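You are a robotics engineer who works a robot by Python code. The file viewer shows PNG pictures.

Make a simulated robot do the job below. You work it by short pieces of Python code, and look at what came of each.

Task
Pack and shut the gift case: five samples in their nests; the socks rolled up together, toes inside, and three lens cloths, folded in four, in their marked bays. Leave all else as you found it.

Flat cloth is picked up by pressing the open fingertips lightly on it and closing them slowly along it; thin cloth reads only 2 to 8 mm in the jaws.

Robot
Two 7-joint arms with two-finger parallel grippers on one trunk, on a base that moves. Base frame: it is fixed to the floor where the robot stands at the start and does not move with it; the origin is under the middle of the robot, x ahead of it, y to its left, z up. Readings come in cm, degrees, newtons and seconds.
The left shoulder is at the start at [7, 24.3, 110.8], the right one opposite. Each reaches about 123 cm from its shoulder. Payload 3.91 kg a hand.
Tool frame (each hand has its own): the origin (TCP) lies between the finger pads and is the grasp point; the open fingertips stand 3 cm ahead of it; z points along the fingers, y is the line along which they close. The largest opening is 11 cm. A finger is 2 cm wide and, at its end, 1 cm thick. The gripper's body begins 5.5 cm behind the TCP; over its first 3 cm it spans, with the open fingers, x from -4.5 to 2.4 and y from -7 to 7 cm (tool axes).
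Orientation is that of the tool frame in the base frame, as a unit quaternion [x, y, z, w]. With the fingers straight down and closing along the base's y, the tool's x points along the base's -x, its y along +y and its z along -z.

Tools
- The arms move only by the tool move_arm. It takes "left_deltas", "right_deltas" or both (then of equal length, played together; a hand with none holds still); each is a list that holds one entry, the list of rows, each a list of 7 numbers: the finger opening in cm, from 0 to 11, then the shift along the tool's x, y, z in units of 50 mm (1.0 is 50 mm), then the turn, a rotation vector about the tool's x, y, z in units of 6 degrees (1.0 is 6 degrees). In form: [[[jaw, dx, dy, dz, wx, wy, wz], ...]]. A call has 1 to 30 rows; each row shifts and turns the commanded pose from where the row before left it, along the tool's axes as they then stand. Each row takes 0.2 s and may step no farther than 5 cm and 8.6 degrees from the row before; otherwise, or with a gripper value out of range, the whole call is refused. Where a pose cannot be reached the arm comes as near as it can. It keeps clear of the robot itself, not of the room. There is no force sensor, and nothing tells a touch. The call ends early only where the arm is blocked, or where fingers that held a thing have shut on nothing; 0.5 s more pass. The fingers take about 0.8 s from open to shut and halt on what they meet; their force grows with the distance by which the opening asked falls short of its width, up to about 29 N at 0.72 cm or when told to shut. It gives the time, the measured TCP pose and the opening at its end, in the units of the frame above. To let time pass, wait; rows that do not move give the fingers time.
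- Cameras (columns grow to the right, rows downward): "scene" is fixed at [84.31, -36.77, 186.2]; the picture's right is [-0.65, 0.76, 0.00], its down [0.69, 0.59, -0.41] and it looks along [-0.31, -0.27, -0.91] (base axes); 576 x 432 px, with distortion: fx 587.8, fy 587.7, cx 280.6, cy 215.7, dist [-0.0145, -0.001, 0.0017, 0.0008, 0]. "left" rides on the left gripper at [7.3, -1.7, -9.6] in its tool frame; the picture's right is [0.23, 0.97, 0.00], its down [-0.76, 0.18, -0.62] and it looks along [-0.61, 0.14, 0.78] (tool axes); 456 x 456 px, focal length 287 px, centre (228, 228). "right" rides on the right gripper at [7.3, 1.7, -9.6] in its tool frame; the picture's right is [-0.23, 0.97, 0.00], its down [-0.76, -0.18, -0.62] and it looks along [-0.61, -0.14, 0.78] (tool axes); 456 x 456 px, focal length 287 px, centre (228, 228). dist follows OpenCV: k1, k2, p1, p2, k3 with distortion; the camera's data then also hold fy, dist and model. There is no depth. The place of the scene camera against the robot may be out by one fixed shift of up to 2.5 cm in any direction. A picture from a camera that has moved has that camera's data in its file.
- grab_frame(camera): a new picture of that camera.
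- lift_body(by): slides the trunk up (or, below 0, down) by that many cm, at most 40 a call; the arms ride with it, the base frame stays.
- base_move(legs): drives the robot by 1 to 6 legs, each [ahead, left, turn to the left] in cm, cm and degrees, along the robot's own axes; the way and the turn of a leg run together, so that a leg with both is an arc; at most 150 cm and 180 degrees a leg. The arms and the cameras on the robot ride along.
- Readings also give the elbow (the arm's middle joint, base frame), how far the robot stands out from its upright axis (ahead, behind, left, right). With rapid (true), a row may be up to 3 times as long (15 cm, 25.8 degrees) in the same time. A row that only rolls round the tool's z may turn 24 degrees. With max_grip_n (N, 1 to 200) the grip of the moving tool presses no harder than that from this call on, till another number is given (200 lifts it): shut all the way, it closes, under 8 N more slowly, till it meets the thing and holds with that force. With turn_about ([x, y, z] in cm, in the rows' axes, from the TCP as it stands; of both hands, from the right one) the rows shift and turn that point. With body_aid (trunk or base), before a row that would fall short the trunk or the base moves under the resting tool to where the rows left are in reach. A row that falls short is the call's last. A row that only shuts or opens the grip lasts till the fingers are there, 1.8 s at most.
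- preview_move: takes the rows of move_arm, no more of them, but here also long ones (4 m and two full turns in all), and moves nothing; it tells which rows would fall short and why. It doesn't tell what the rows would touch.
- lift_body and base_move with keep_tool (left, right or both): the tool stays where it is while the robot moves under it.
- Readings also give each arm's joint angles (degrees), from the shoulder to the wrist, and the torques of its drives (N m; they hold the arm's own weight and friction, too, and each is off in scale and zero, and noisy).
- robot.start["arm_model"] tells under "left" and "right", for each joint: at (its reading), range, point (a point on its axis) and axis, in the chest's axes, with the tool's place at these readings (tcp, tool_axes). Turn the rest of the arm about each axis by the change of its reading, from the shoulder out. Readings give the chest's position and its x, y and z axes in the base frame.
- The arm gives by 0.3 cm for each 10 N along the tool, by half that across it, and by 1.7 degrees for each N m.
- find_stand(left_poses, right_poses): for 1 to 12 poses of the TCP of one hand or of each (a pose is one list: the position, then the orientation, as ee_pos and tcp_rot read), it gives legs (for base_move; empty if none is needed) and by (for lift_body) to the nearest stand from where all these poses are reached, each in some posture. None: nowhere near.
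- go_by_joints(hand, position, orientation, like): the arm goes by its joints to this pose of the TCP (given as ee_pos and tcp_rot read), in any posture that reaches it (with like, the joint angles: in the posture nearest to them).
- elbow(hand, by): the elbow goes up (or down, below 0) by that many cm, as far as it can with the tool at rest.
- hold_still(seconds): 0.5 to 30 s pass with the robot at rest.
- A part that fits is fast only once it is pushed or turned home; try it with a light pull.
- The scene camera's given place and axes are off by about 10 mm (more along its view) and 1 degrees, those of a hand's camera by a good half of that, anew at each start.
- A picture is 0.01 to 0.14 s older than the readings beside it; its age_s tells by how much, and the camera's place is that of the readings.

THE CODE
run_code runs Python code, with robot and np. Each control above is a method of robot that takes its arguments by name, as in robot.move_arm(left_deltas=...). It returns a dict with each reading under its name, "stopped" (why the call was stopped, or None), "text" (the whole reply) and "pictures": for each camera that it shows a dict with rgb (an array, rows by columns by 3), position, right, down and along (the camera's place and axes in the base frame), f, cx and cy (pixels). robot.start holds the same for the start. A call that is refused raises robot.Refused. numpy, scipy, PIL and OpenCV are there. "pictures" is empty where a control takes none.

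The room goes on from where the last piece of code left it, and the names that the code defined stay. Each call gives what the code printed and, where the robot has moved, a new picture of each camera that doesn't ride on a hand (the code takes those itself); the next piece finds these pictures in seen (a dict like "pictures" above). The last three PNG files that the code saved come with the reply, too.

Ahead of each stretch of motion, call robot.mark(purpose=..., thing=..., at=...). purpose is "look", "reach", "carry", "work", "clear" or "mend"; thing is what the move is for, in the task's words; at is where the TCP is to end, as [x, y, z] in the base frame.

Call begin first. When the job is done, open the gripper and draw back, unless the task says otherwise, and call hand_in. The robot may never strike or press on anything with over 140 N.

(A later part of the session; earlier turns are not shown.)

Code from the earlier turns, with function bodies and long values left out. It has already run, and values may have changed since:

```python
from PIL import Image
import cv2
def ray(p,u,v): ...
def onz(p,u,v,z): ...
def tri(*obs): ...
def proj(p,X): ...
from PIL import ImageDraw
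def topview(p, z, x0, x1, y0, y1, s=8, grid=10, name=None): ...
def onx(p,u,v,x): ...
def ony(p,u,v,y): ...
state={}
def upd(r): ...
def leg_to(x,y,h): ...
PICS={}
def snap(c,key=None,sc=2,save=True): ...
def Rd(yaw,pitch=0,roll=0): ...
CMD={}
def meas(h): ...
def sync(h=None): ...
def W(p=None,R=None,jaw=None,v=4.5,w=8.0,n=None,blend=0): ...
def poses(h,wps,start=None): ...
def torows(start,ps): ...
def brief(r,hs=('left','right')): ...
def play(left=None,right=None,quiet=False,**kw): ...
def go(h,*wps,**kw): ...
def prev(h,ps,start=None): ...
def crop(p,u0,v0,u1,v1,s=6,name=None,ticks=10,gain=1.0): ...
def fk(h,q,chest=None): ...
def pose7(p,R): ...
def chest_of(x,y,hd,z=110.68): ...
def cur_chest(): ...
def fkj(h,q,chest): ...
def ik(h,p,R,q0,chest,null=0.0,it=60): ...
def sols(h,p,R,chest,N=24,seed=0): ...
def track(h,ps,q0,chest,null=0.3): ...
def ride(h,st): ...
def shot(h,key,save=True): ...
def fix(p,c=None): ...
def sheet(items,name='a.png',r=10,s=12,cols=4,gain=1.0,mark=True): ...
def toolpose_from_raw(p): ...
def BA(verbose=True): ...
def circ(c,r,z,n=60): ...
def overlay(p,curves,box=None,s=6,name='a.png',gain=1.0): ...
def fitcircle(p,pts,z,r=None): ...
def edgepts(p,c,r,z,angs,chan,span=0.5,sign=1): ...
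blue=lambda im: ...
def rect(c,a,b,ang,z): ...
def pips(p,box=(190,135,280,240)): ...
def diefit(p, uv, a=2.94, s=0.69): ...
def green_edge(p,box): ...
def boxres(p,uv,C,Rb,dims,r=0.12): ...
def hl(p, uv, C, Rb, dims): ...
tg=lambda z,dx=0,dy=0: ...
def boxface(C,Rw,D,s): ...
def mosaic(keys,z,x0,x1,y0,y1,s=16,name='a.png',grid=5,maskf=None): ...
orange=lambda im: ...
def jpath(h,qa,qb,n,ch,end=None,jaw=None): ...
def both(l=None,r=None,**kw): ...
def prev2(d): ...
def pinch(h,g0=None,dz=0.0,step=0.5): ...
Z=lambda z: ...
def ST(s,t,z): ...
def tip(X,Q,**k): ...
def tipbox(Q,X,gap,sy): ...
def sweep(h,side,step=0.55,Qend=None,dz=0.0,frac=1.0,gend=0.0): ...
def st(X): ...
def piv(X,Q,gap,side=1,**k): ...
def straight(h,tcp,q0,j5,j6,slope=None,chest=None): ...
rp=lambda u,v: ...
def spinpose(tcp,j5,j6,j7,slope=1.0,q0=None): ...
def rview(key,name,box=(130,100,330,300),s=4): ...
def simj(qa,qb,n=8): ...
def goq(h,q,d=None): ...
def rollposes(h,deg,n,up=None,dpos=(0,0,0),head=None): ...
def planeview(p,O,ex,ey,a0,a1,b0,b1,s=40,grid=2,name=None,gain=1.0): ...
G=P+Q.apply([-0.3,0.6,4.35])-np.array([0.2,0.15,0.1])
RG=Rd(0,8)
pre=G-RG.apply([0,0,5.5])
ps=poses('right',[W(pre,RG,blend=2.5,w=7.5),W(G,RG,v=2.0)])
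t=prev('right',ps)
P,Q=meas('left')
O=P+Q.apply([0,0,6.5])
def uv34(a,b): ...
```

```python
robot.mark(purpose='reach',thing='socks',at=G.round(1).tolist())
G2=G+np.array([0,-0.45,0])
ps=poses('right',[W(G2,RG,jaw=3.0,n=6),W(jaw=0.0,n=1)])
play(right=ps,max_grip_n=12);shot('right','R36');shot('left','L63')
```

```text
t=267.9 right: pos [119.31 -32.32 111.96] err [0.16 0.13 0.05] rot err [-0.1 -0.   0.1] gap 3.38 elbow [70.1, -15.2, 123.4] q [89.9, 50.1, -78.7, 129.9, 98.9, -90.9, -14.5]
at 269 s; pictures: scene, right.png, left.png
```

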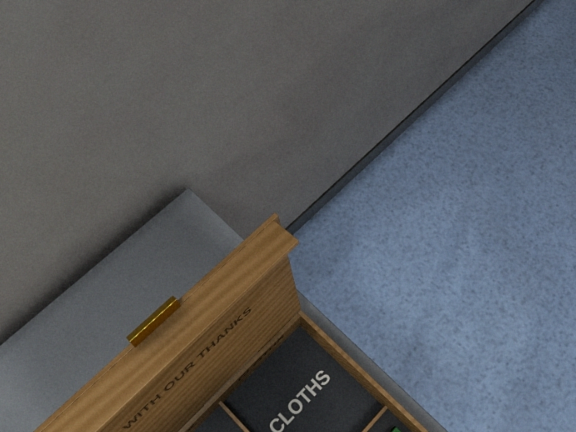

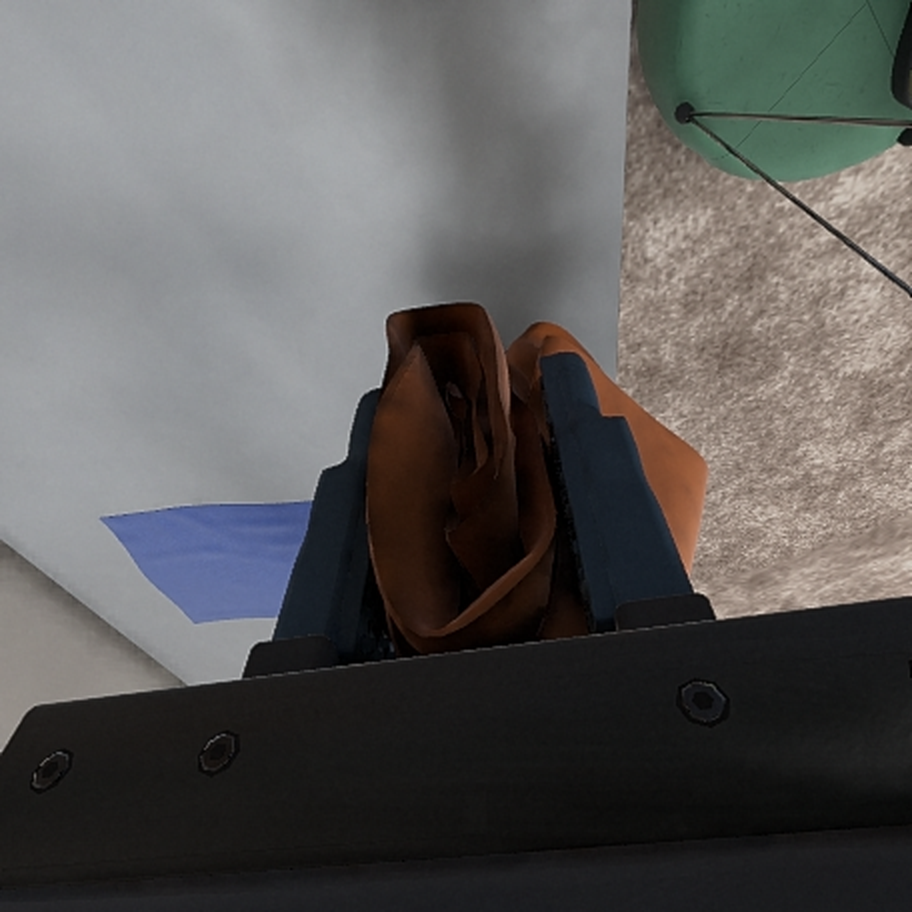

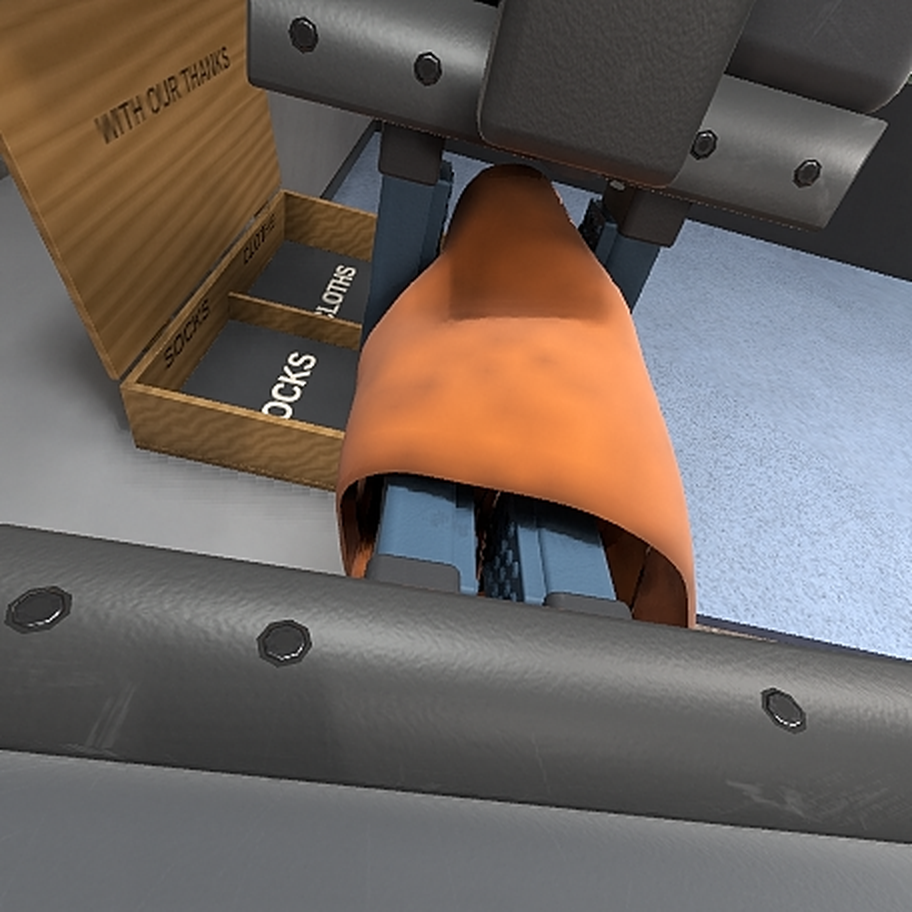

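```python
p,q,j=CMD['left'];ax=q.apply([0,0,1])
robot.mark(purpose='clear',thing='socks',at=(p-ax*10).round(1).tolist())
ps=poses('left',[W(jaw=1.25,n=1),W(n=1),W(p-ax*2.5,n=4)])
play(left=ps);print(state['right_finger_gap']);shot('right','R37');shot('left','L64')
```

```text
t=270.6 left: pos [126.13 -32.52 113.35] err [ 0.05 -0.02  0.  ] rot err [-0.2 -0.1  0.2] gap 1.22 elbow [191.8, -23.8, 100.5] q [55.3, 42.8, -59.7, 132.2, 85.1, -28.4, 169.1]
0.99
at 271 s; pictures: scene, right.png, left.png
```

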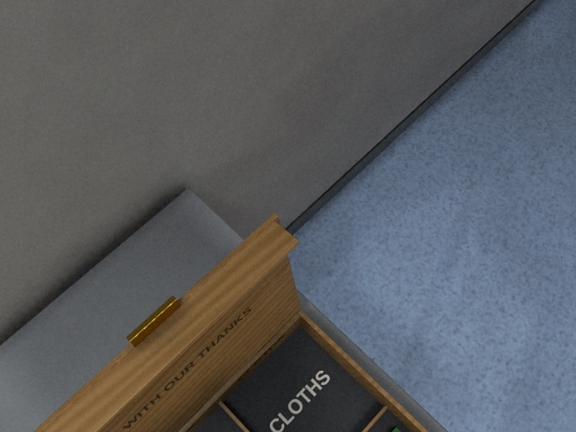

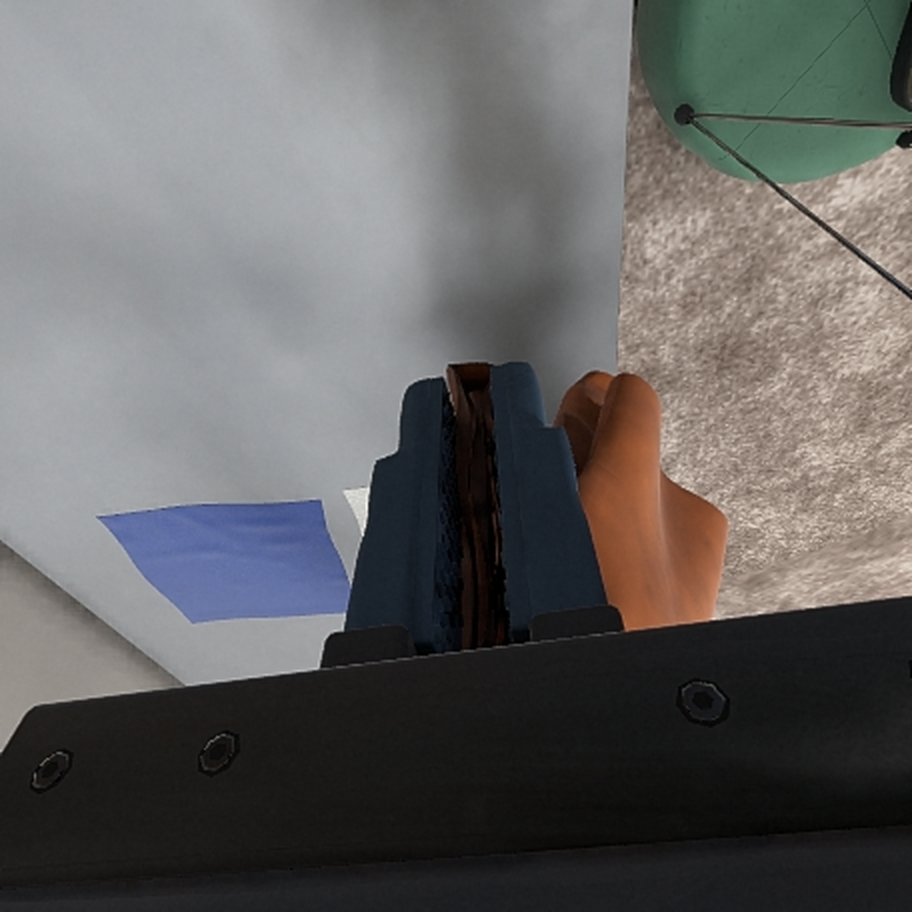

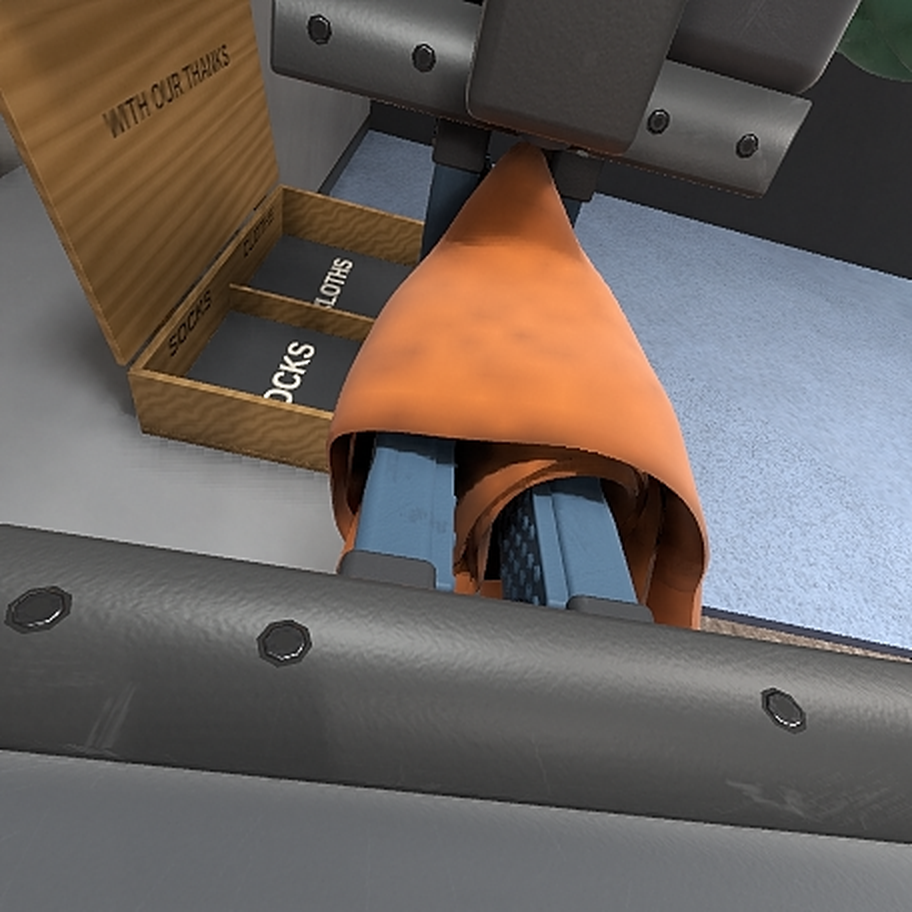

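```python
p,q,j=CMD['left'];ax=q.apply([0,0,1])
ps=poses('left',[W(p-ax*2.5,n=3)])
play(left=ps);print(state['right_finger_gap']);shot('right','R38');shot('left','L65')
```

```text
t=273.0 left: pos [128.55 -32.49 113.58] err [-0.    0.01 -0.12] rot err [-0.2 -0.1  0.1] gap 1.24 elbow [194.1, -22.2, 101.1] q [54.4, 45.7, -58.2, 133.1, 89.8, -28.4, 165.2]
0.81
at 274 s; pictures: scene, right.png, left.png
```

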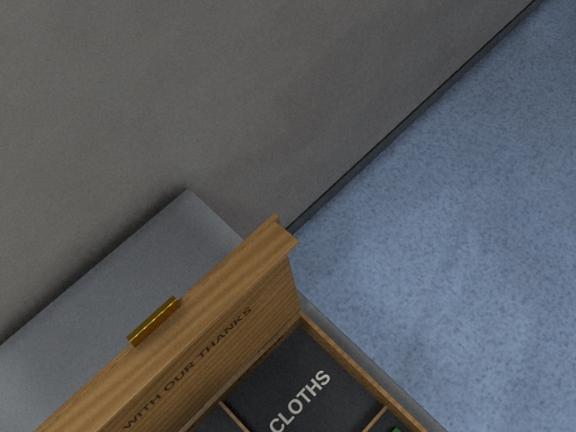

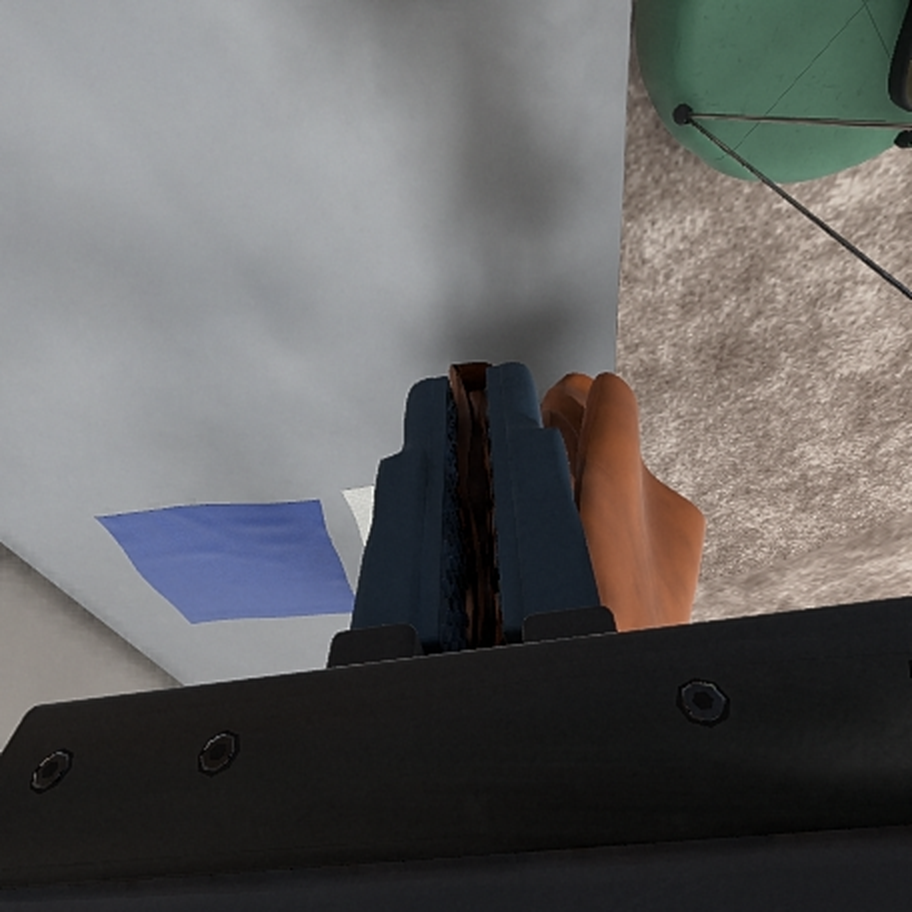

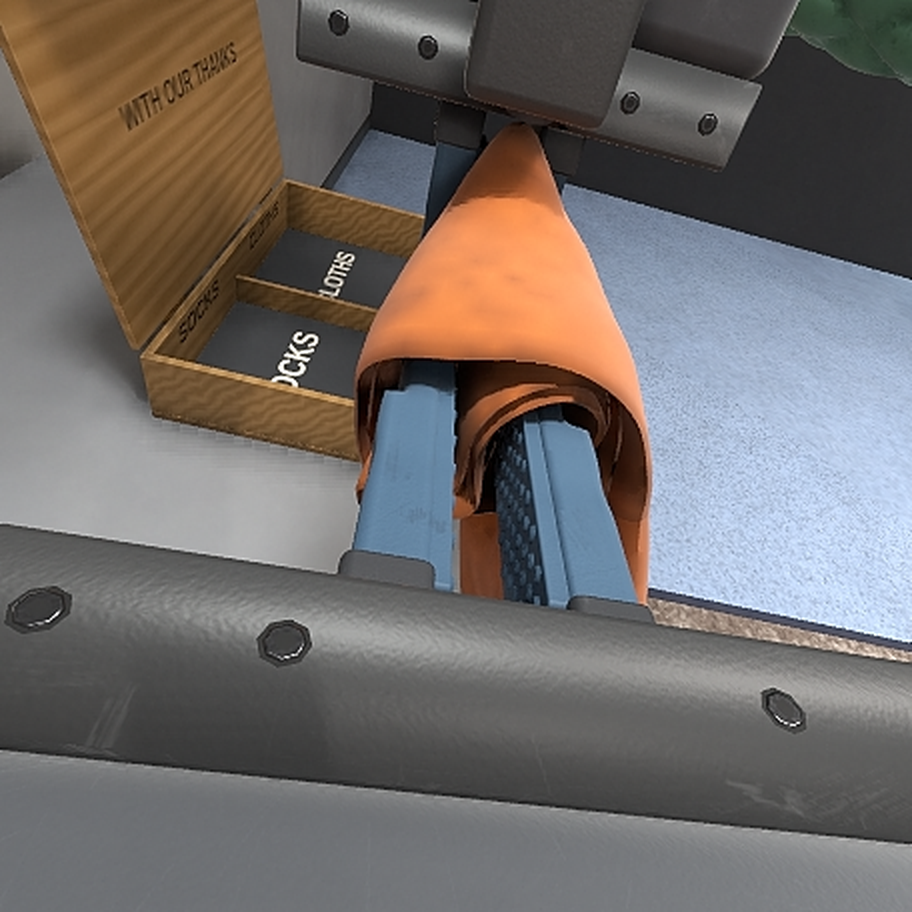

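```python
p,q,j=CMD['left'];ax=q.apply([0,0,1])
ps=poses('left',[W(p-ax*3,n=3,blend=0.1),W(p-ax*9,n=3)])
print(prev('left',ps))
play(left=ps);print(state['right_finger_gap']);shot('right','R39');shot('left','L66')
```

```text
every row is in reach
t=275.5 left: pos [137.52 -32.51 114.86] err [ 0.06 -0.01 -0.09] rot err [-0.2 -0.1  0.1] gap 1.24 elbow [201.2, -15.4, 102.8] q [48.4, 55.5, -49.0, 135.3, 108.5, -31.0, 149.7]
0.81
at 276 s; pictures: scene, right.png, left.png
```

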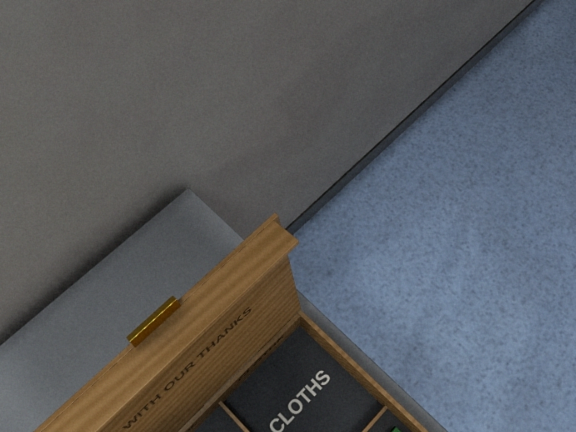

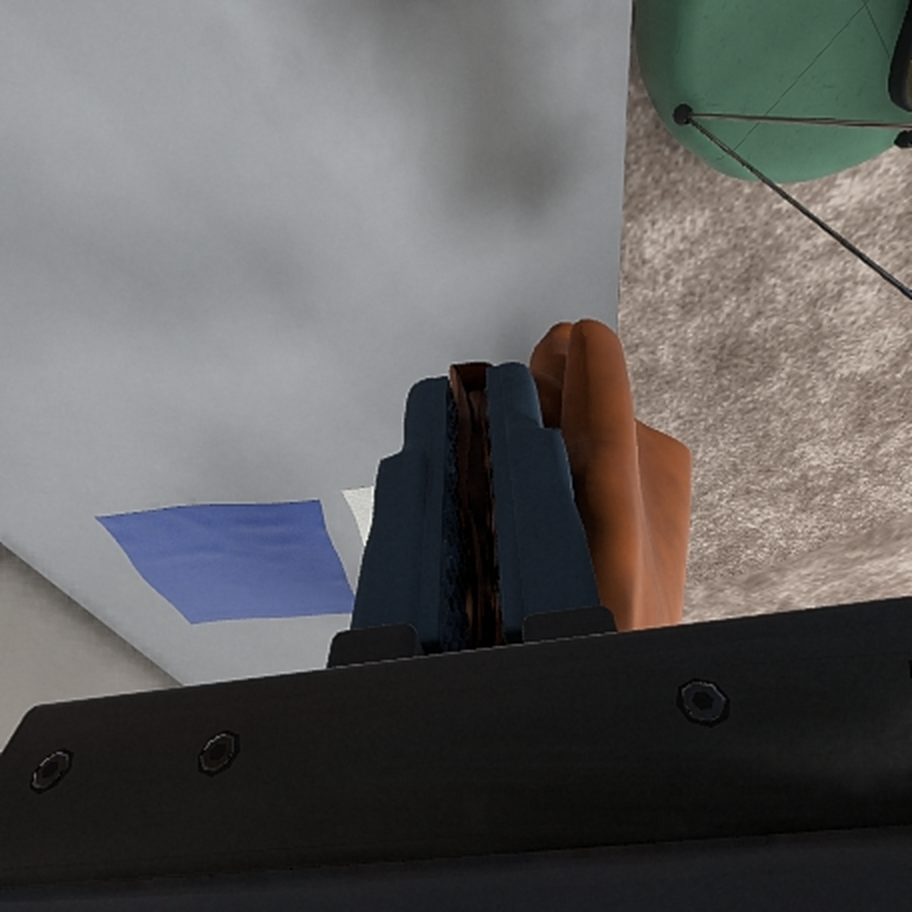

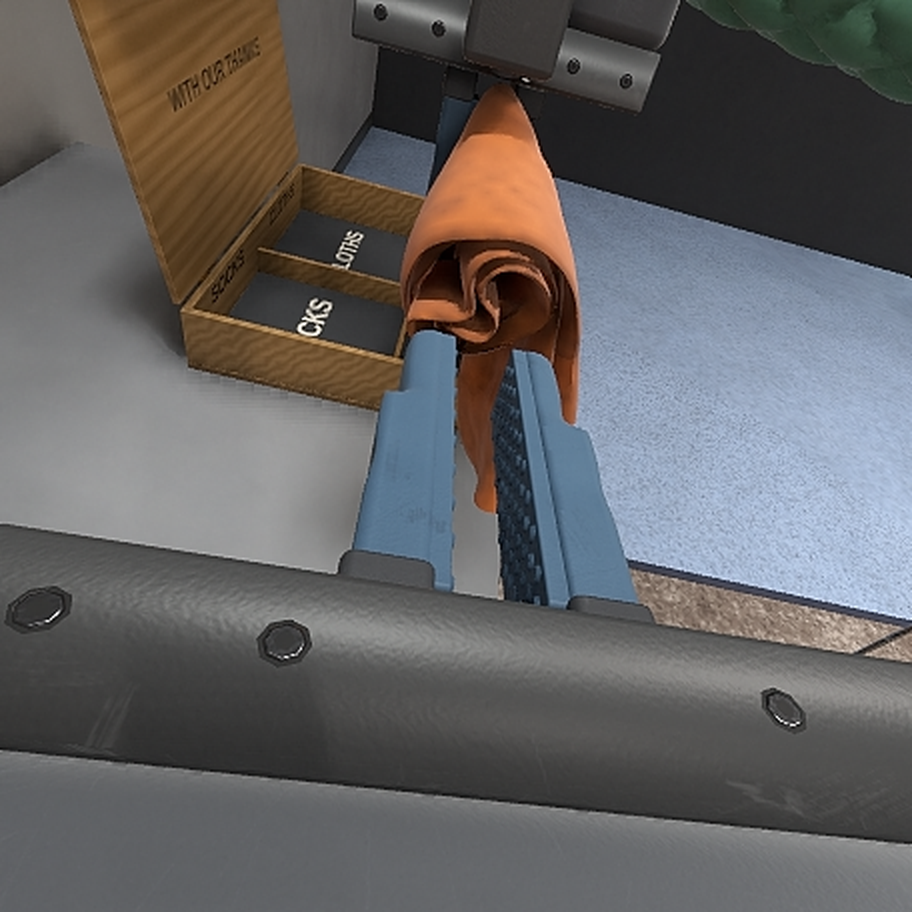

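```python
crop(PICS['L66'],180,90,310,270,6,'a.png',ticks=0,gain=1.4)
PR,QR=meas('right')
planeview(PICS['L66'],PR+QR.apply([-9,0,0]),[0,1,0],QR.apply([0,0,-1]),-7,8,-16,6,s=45,name='b.png',gain=1.4);print(PR,PICS['L66']['position'])
```

```text
[119.43 -32.4  111.94] [145.93717993 -34.48759022 123.19530694]
at 276 s; pictures: a.png, b.png
```

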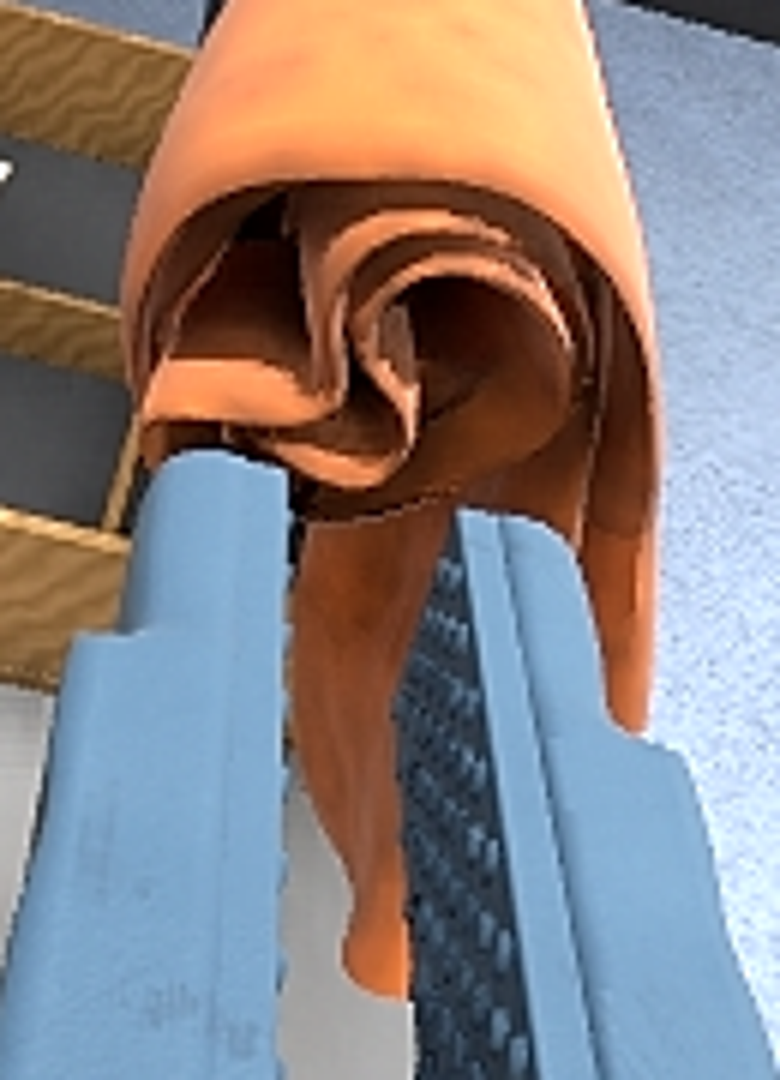

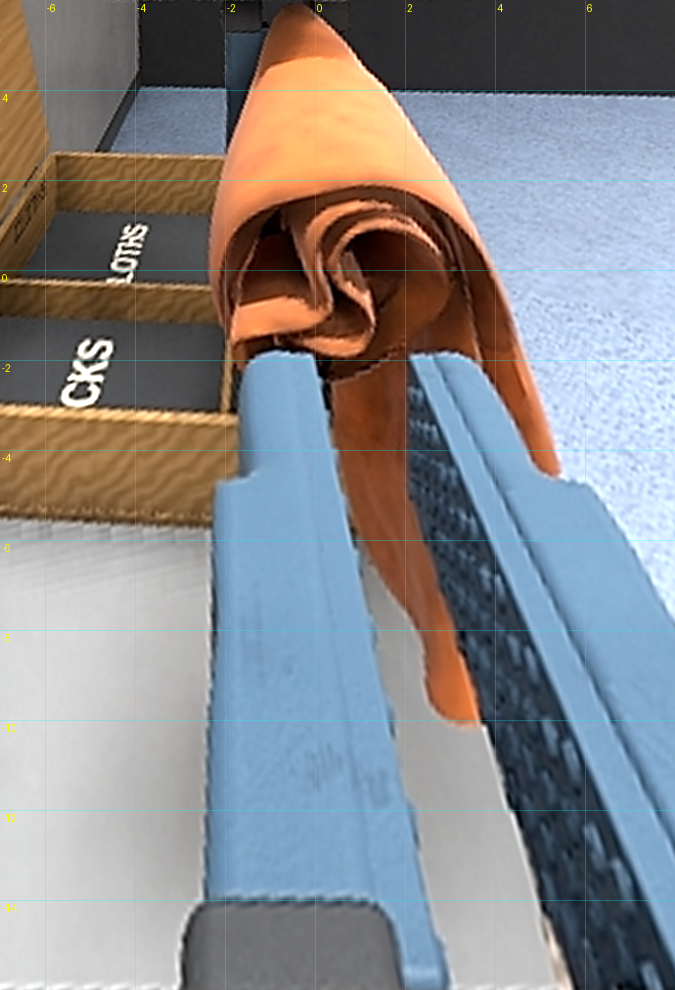

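```python
Y=-93.4
A=np.array([85.5,-40.3,94.5])
ps=poses('right',[W([88,-40.0,105],Rd(Y,2),v=3.5,w=7.5,blend=5),W(A,Rd(Y,0),v=3.0)])
more=poses('right',[W([92.5,-40.7,85.5],Rd(Y,0),v=2),W([89.5,-40.5,84.7],Rd(Y,0,-45),w=6)],start=ps[-1])
t=prev('right',ps+more);print(len(ps),t)
if 'every row' in t:
    robot.mark(purpose='carry',thing='socks',at=[89.5,-40.5,84.7])
    play(right=ps);shot('right','R40');shot('left','L67');crop(PICS['L67'],80,40,260,220,5,'a.png',ticks=0,gain=1.2)
```

```text
17 every row is in reach
t=281.2 right: pos [ 85.68 -40.34  94.67] err [ 0.18 -0.04  0.17] rot err [ 0.2 -0.1 -0.1] gap 0.67 elbow [60.5, 3.4, 119.2] q [79.5, 72.1, -87.0, 111.9, 83.9, -84.5, 38.3]
at 282 s; pictures: scene, right.png, left.png, a.png
```

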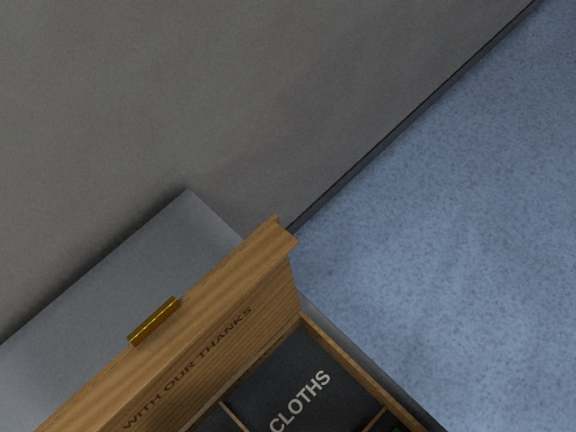

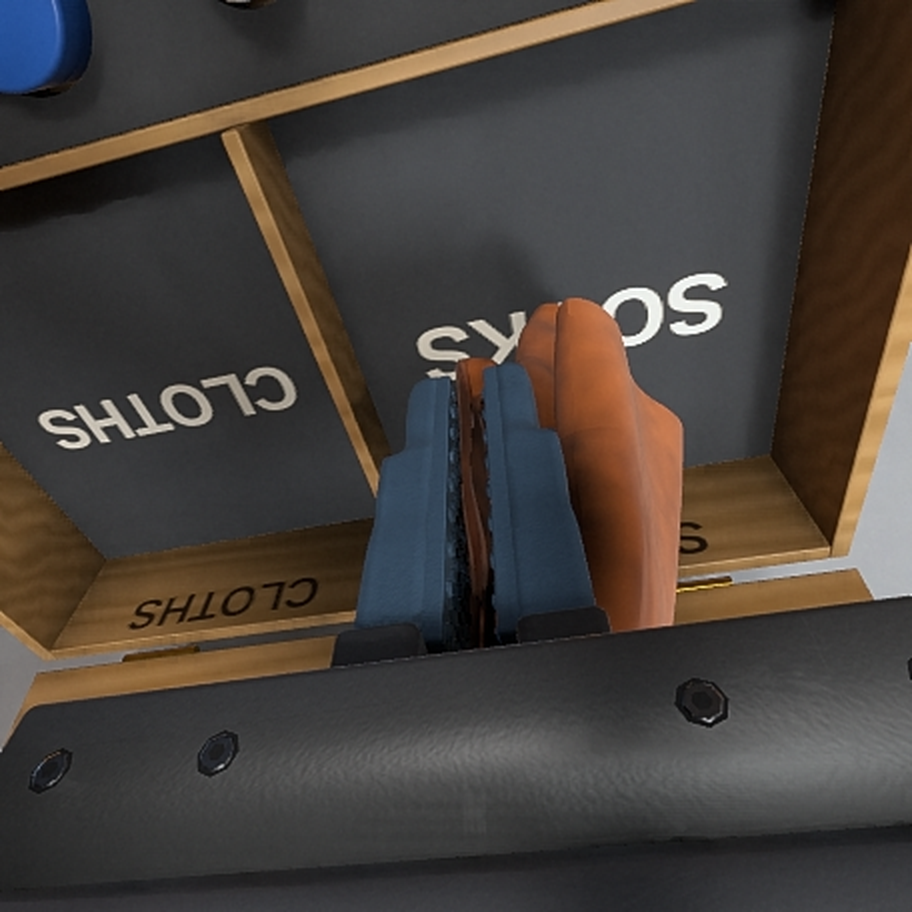

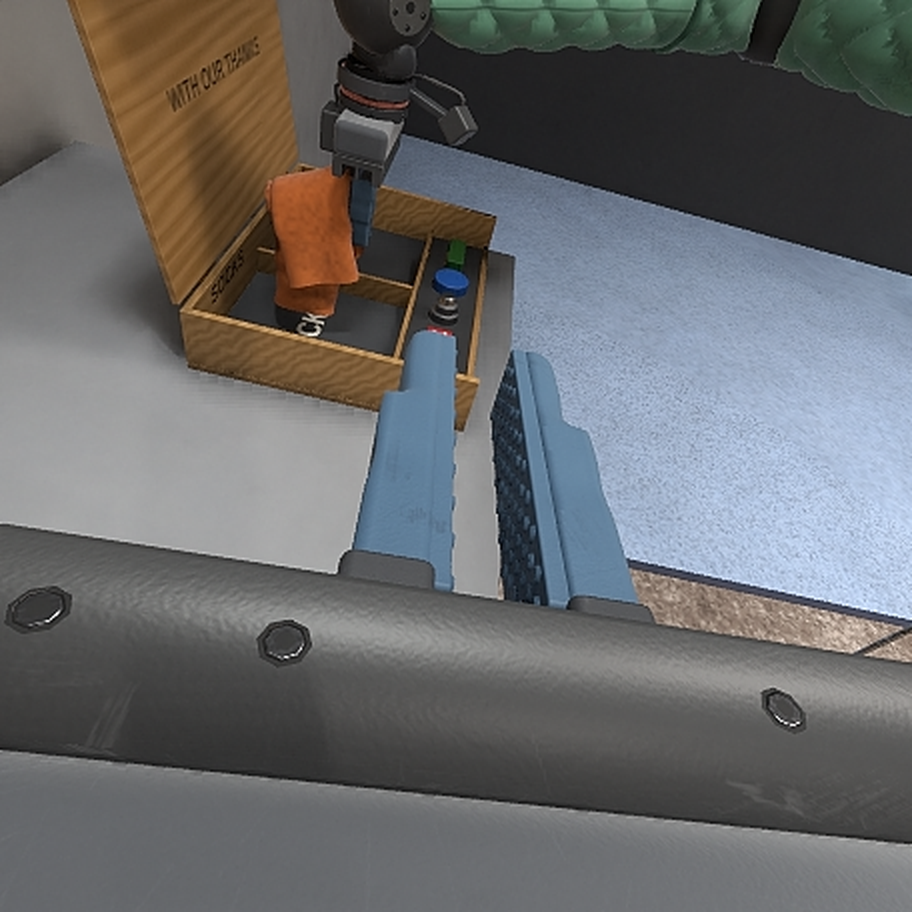

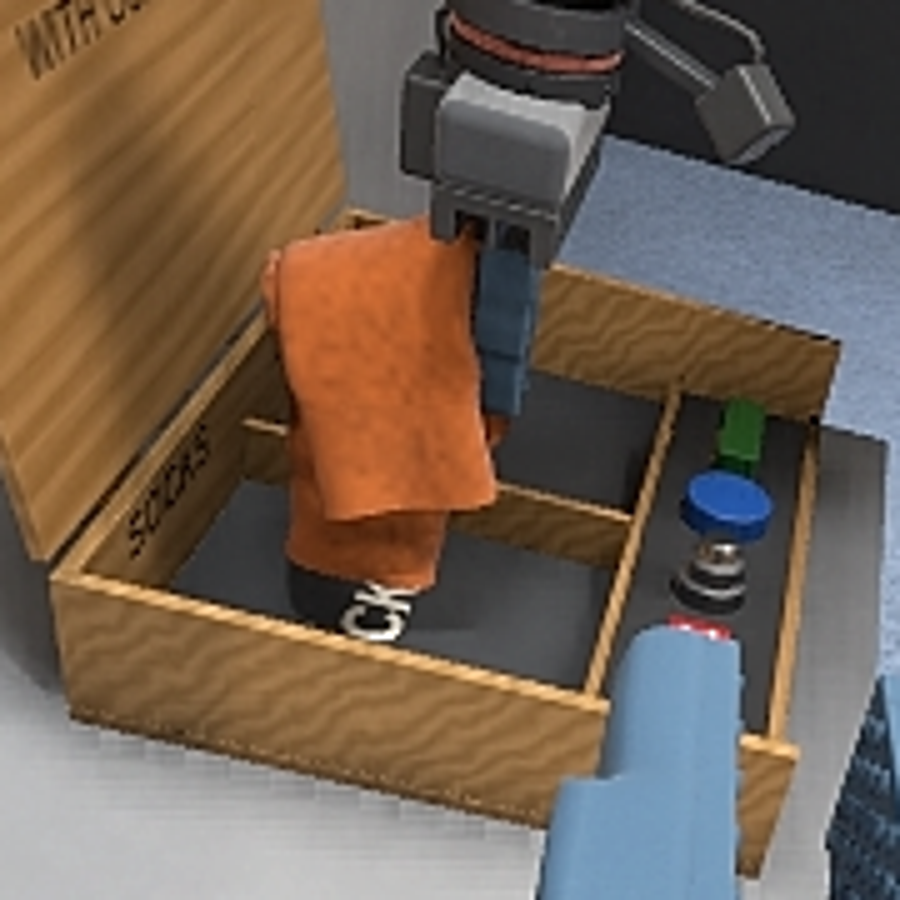

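```python
p=PICS['R40']
for nm,uv,z in (('back right floor',(772,456),80.8),('back left floor cloths',(106,558),80.8),('front right',(832,5),80.8),('div front floor',(270,125),80.8),('back right top',(830,547),87.2),('back left top',(52,651),87.2)):
    print(nm,onz(p,uv[0]/2,uv[1]/2,z).round(1))
planeview(PICS['L67'],[88.5,0,0],[0,1,0],[0,0,1],-56,-32,78,104,s=35,name='b.png',gain=1.2)
```

```text
back right floor [ 97.9 -54.7  80.8]
back left floor cloths [ 59.6 -52.1  80.8]
front right [ 98.8 -36.   80.8]
div front floor [ 80.2 -34.   80.8]
back right top [ 97.7 -54.4  87.2]
back left top [ 59.9 -52.1  87.2]
at 282 s; pictures: b.png
```

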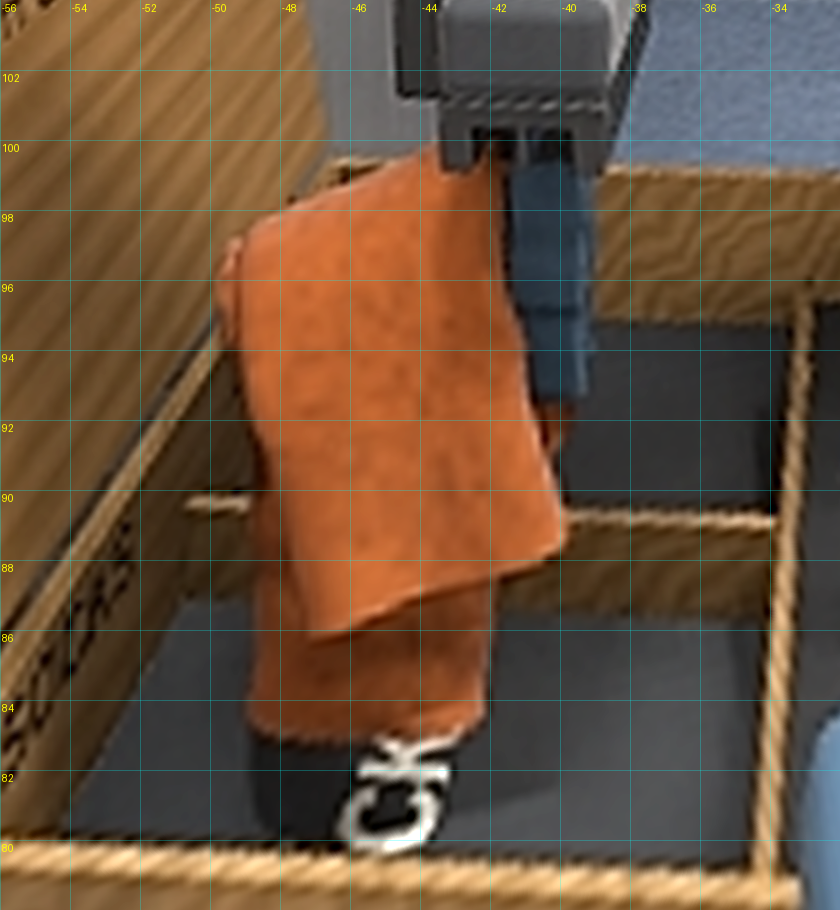

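```python
ps=poses('right',[W([86,-40.3,92.0],v=2,blend=1.5),W([89.2,-40.5,87.4],v=2,blend=1.5),W([92.3,-40.7,85.5],v=2)])
play(right=ps);shot('right','R41');shot('left','L68');crop(PICS['L68'],80,60,260,220,5,'a.png',ticks=0,gain=1.2)
```

```text
t=285.1 right: pos [ 92.58 -40.68  85.6 ] err [0.28 0.02 0.1 ] rot err [ 0.2 -0.1 -0.1] gap 0.67 elbow [62.5, -1.5, 116.1] q [74.9, 66.0, -91.5, 112.3, 77.8, -78.1, 45.9]
at 286 s; pictures: scene, right.png, left.png, a.png
```

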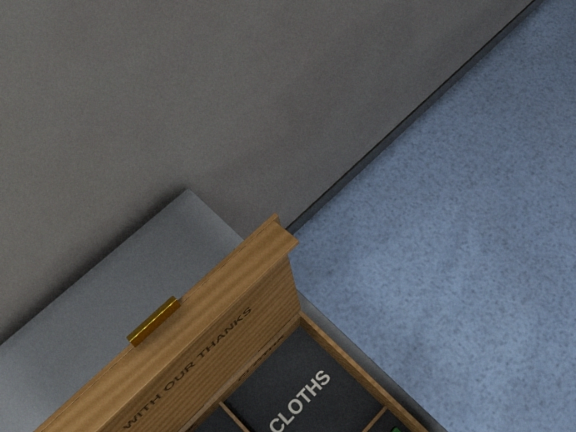

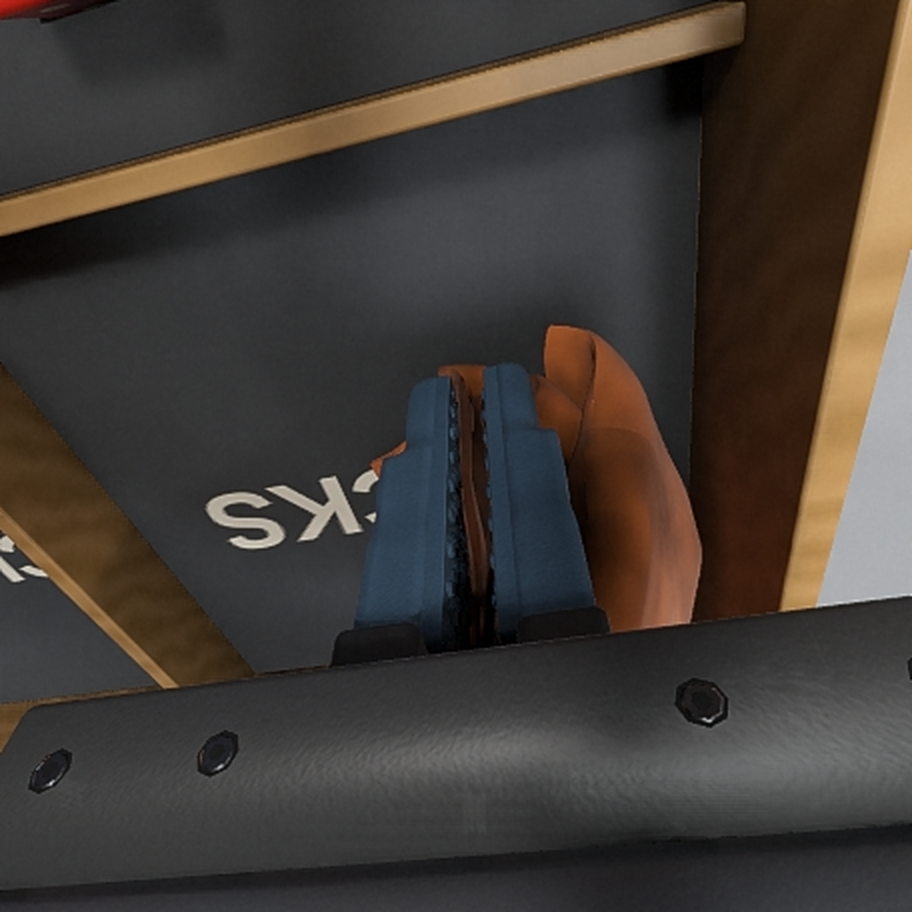

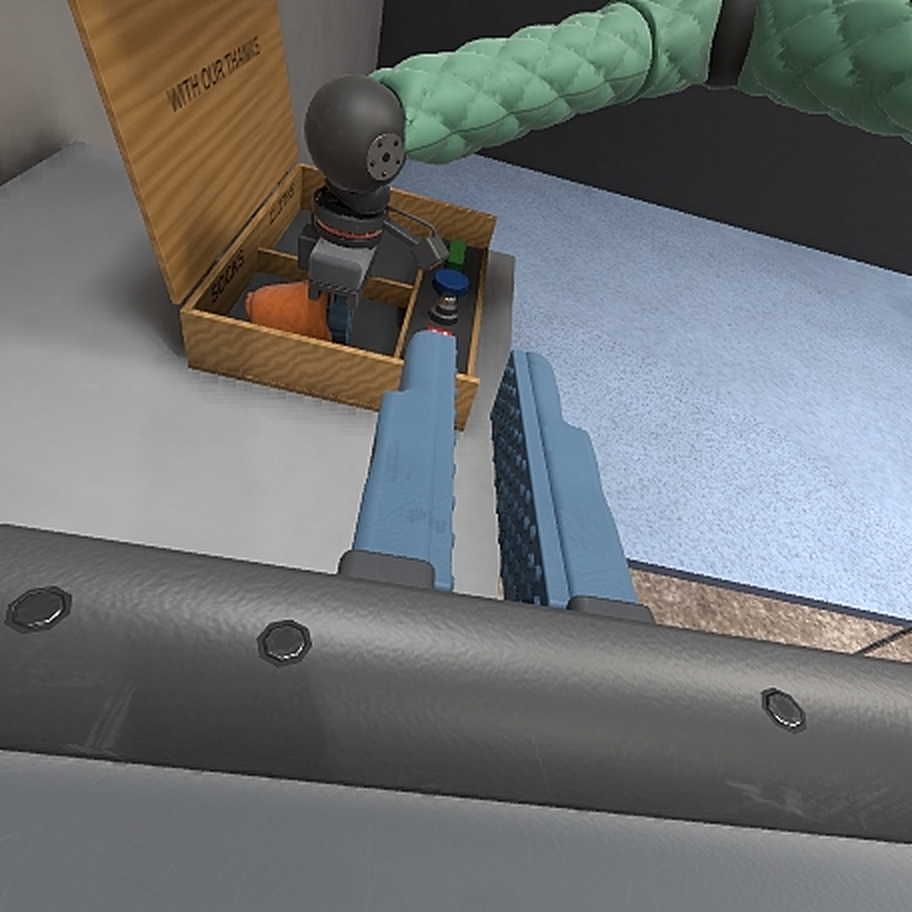

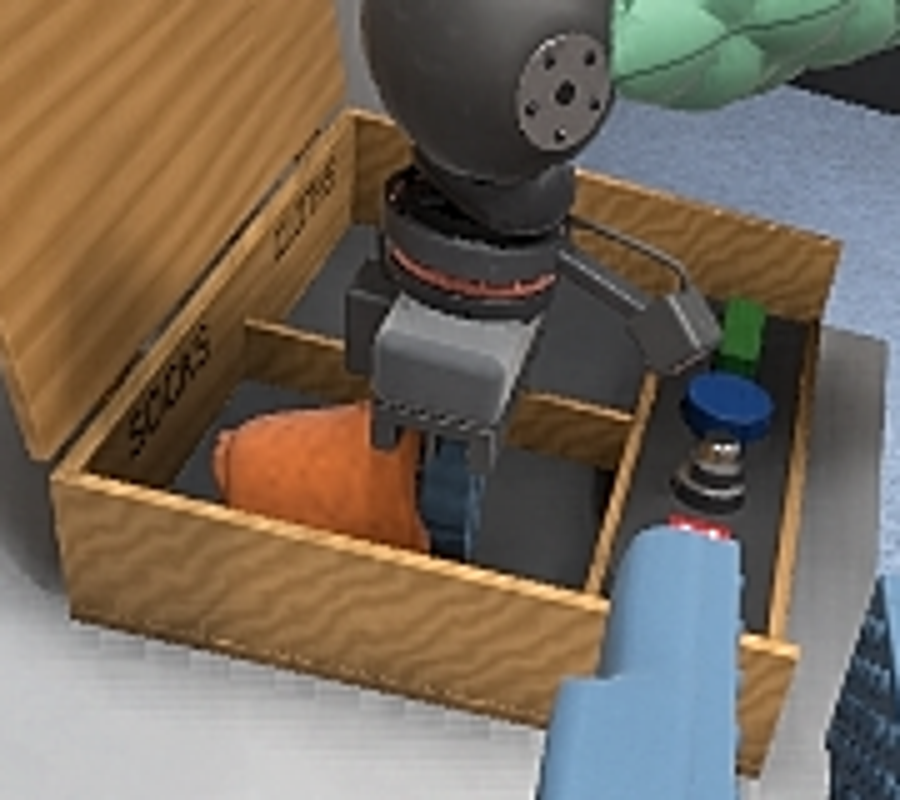

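```python
ps=poses('right',[W([89.7,-40.55,84.4],Rd(Y,0,-45),w=6.5)])
play(right=ps);shot('right','R42');shot('left','L69');crop(PICS['L69'],80,60,260,220,5,'a.png',ticks=0,gain=1.2)
```

```text
t=288.1 right: pos [ 89.83 -40.6   84.51] err [ 0.13 -0.05  0.11] rot err [ 0.1 -0.3  0.3] gap 0.64 elbow [60.51, 5.8, 114.0] q [61.9, 72.8, -82.2, 100.8, 125.0, -58.1, 7.3]
at 289 s; pictures: scene, right.png, left.png, a.png
```

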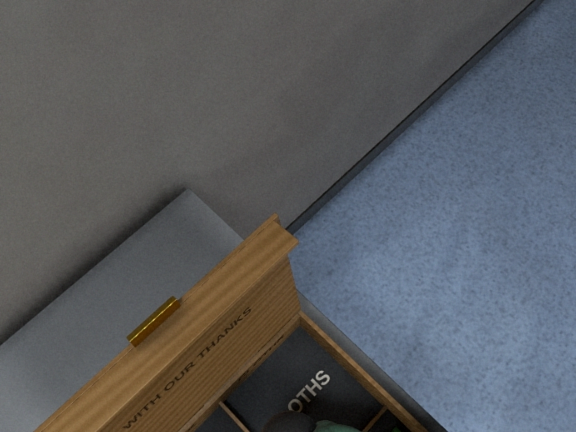

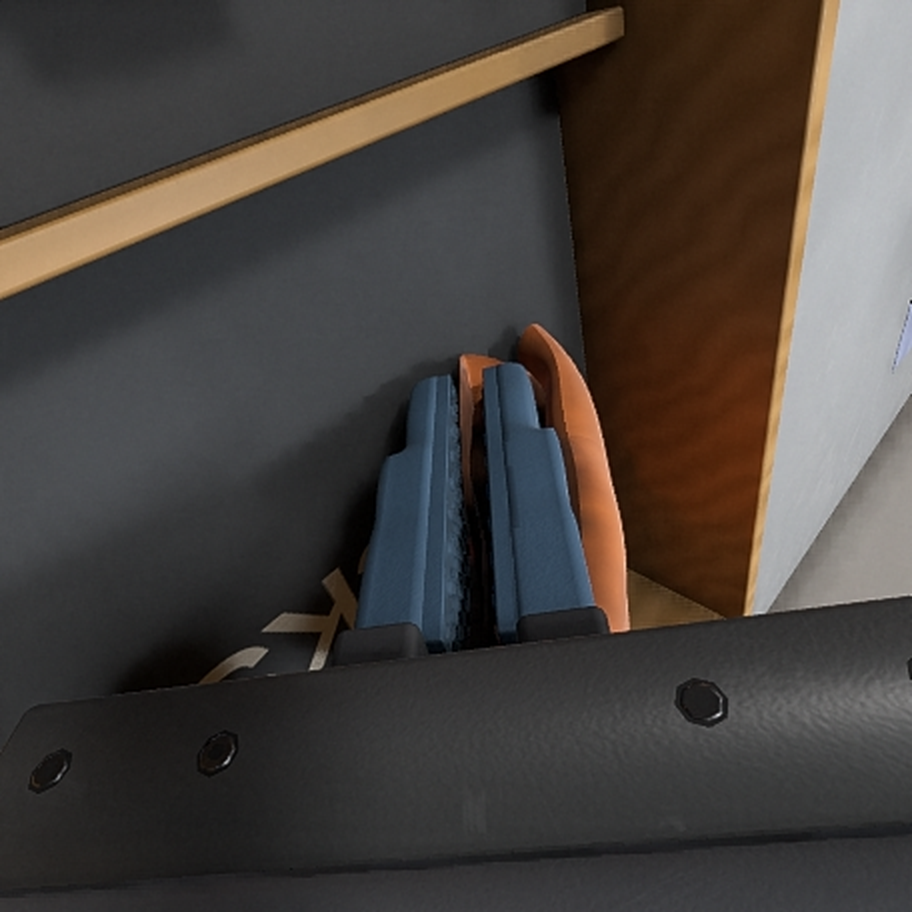

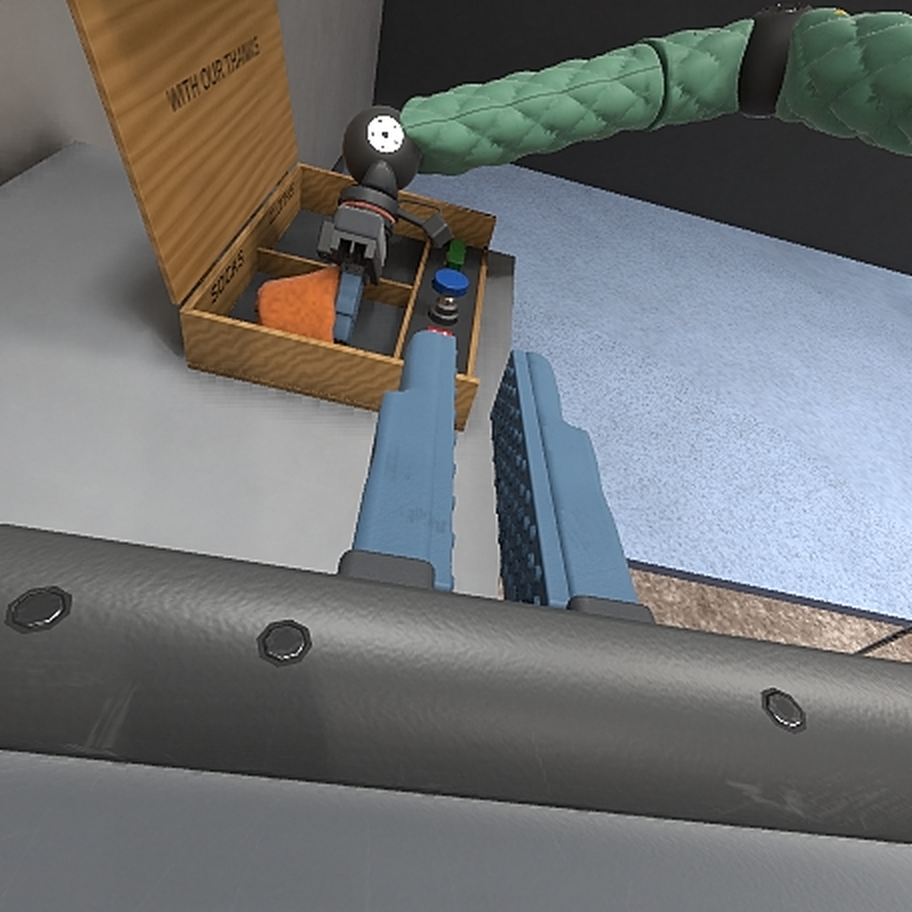

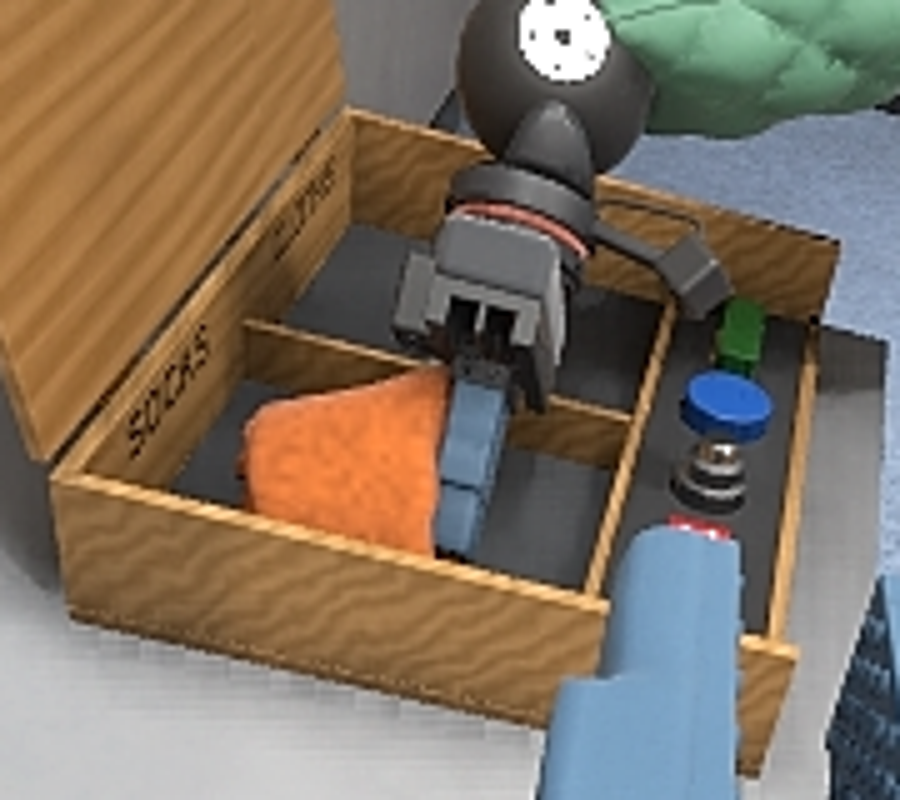

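```python
p,q,j=CMD['right']
p1=p+q.apply([0,1.45,0]);p2=p1+q.apply([3.0,0,0])+Z(0.3);p3=np.array([88.5,-35.5,93.5])
robot.mark(purpose='clear',thing='socks',at=p3.tolist())
ps=poses('right',[W(p+q.apply([0,0.5,0]),jaw=1.6,n=1),W(p1,jaw=3.4,n=2),W(p2,n=2,blend=0.7),W(p2+[0,0.6,3.0],n=1.5,blend=1),W(p3,Rd(Y,0,-15),jaw=8,n=4)])
print(prev('right',ps))
play(right=ps,max_grip_n=200);shot('right','R43');shot('left','L70');crop(PICS['L70'],80,60,260,220,5,'a.png',ticks=0,gain=1.2)
```

```text
every row is in reach
t=291.8 right: pos [ 88.67 -35.52  93.64] err [ 0.17 -0.02  0.14] rot err [-0.   0.   0.3] gap 8.0 elbow [59.3, 8.6, 118.9] q [73.7, 77.6, -83.3, 116.4, 94.8, -74.1, 35.4]
at 292 s; pictures: scene, right.png, left.png, a.png
```

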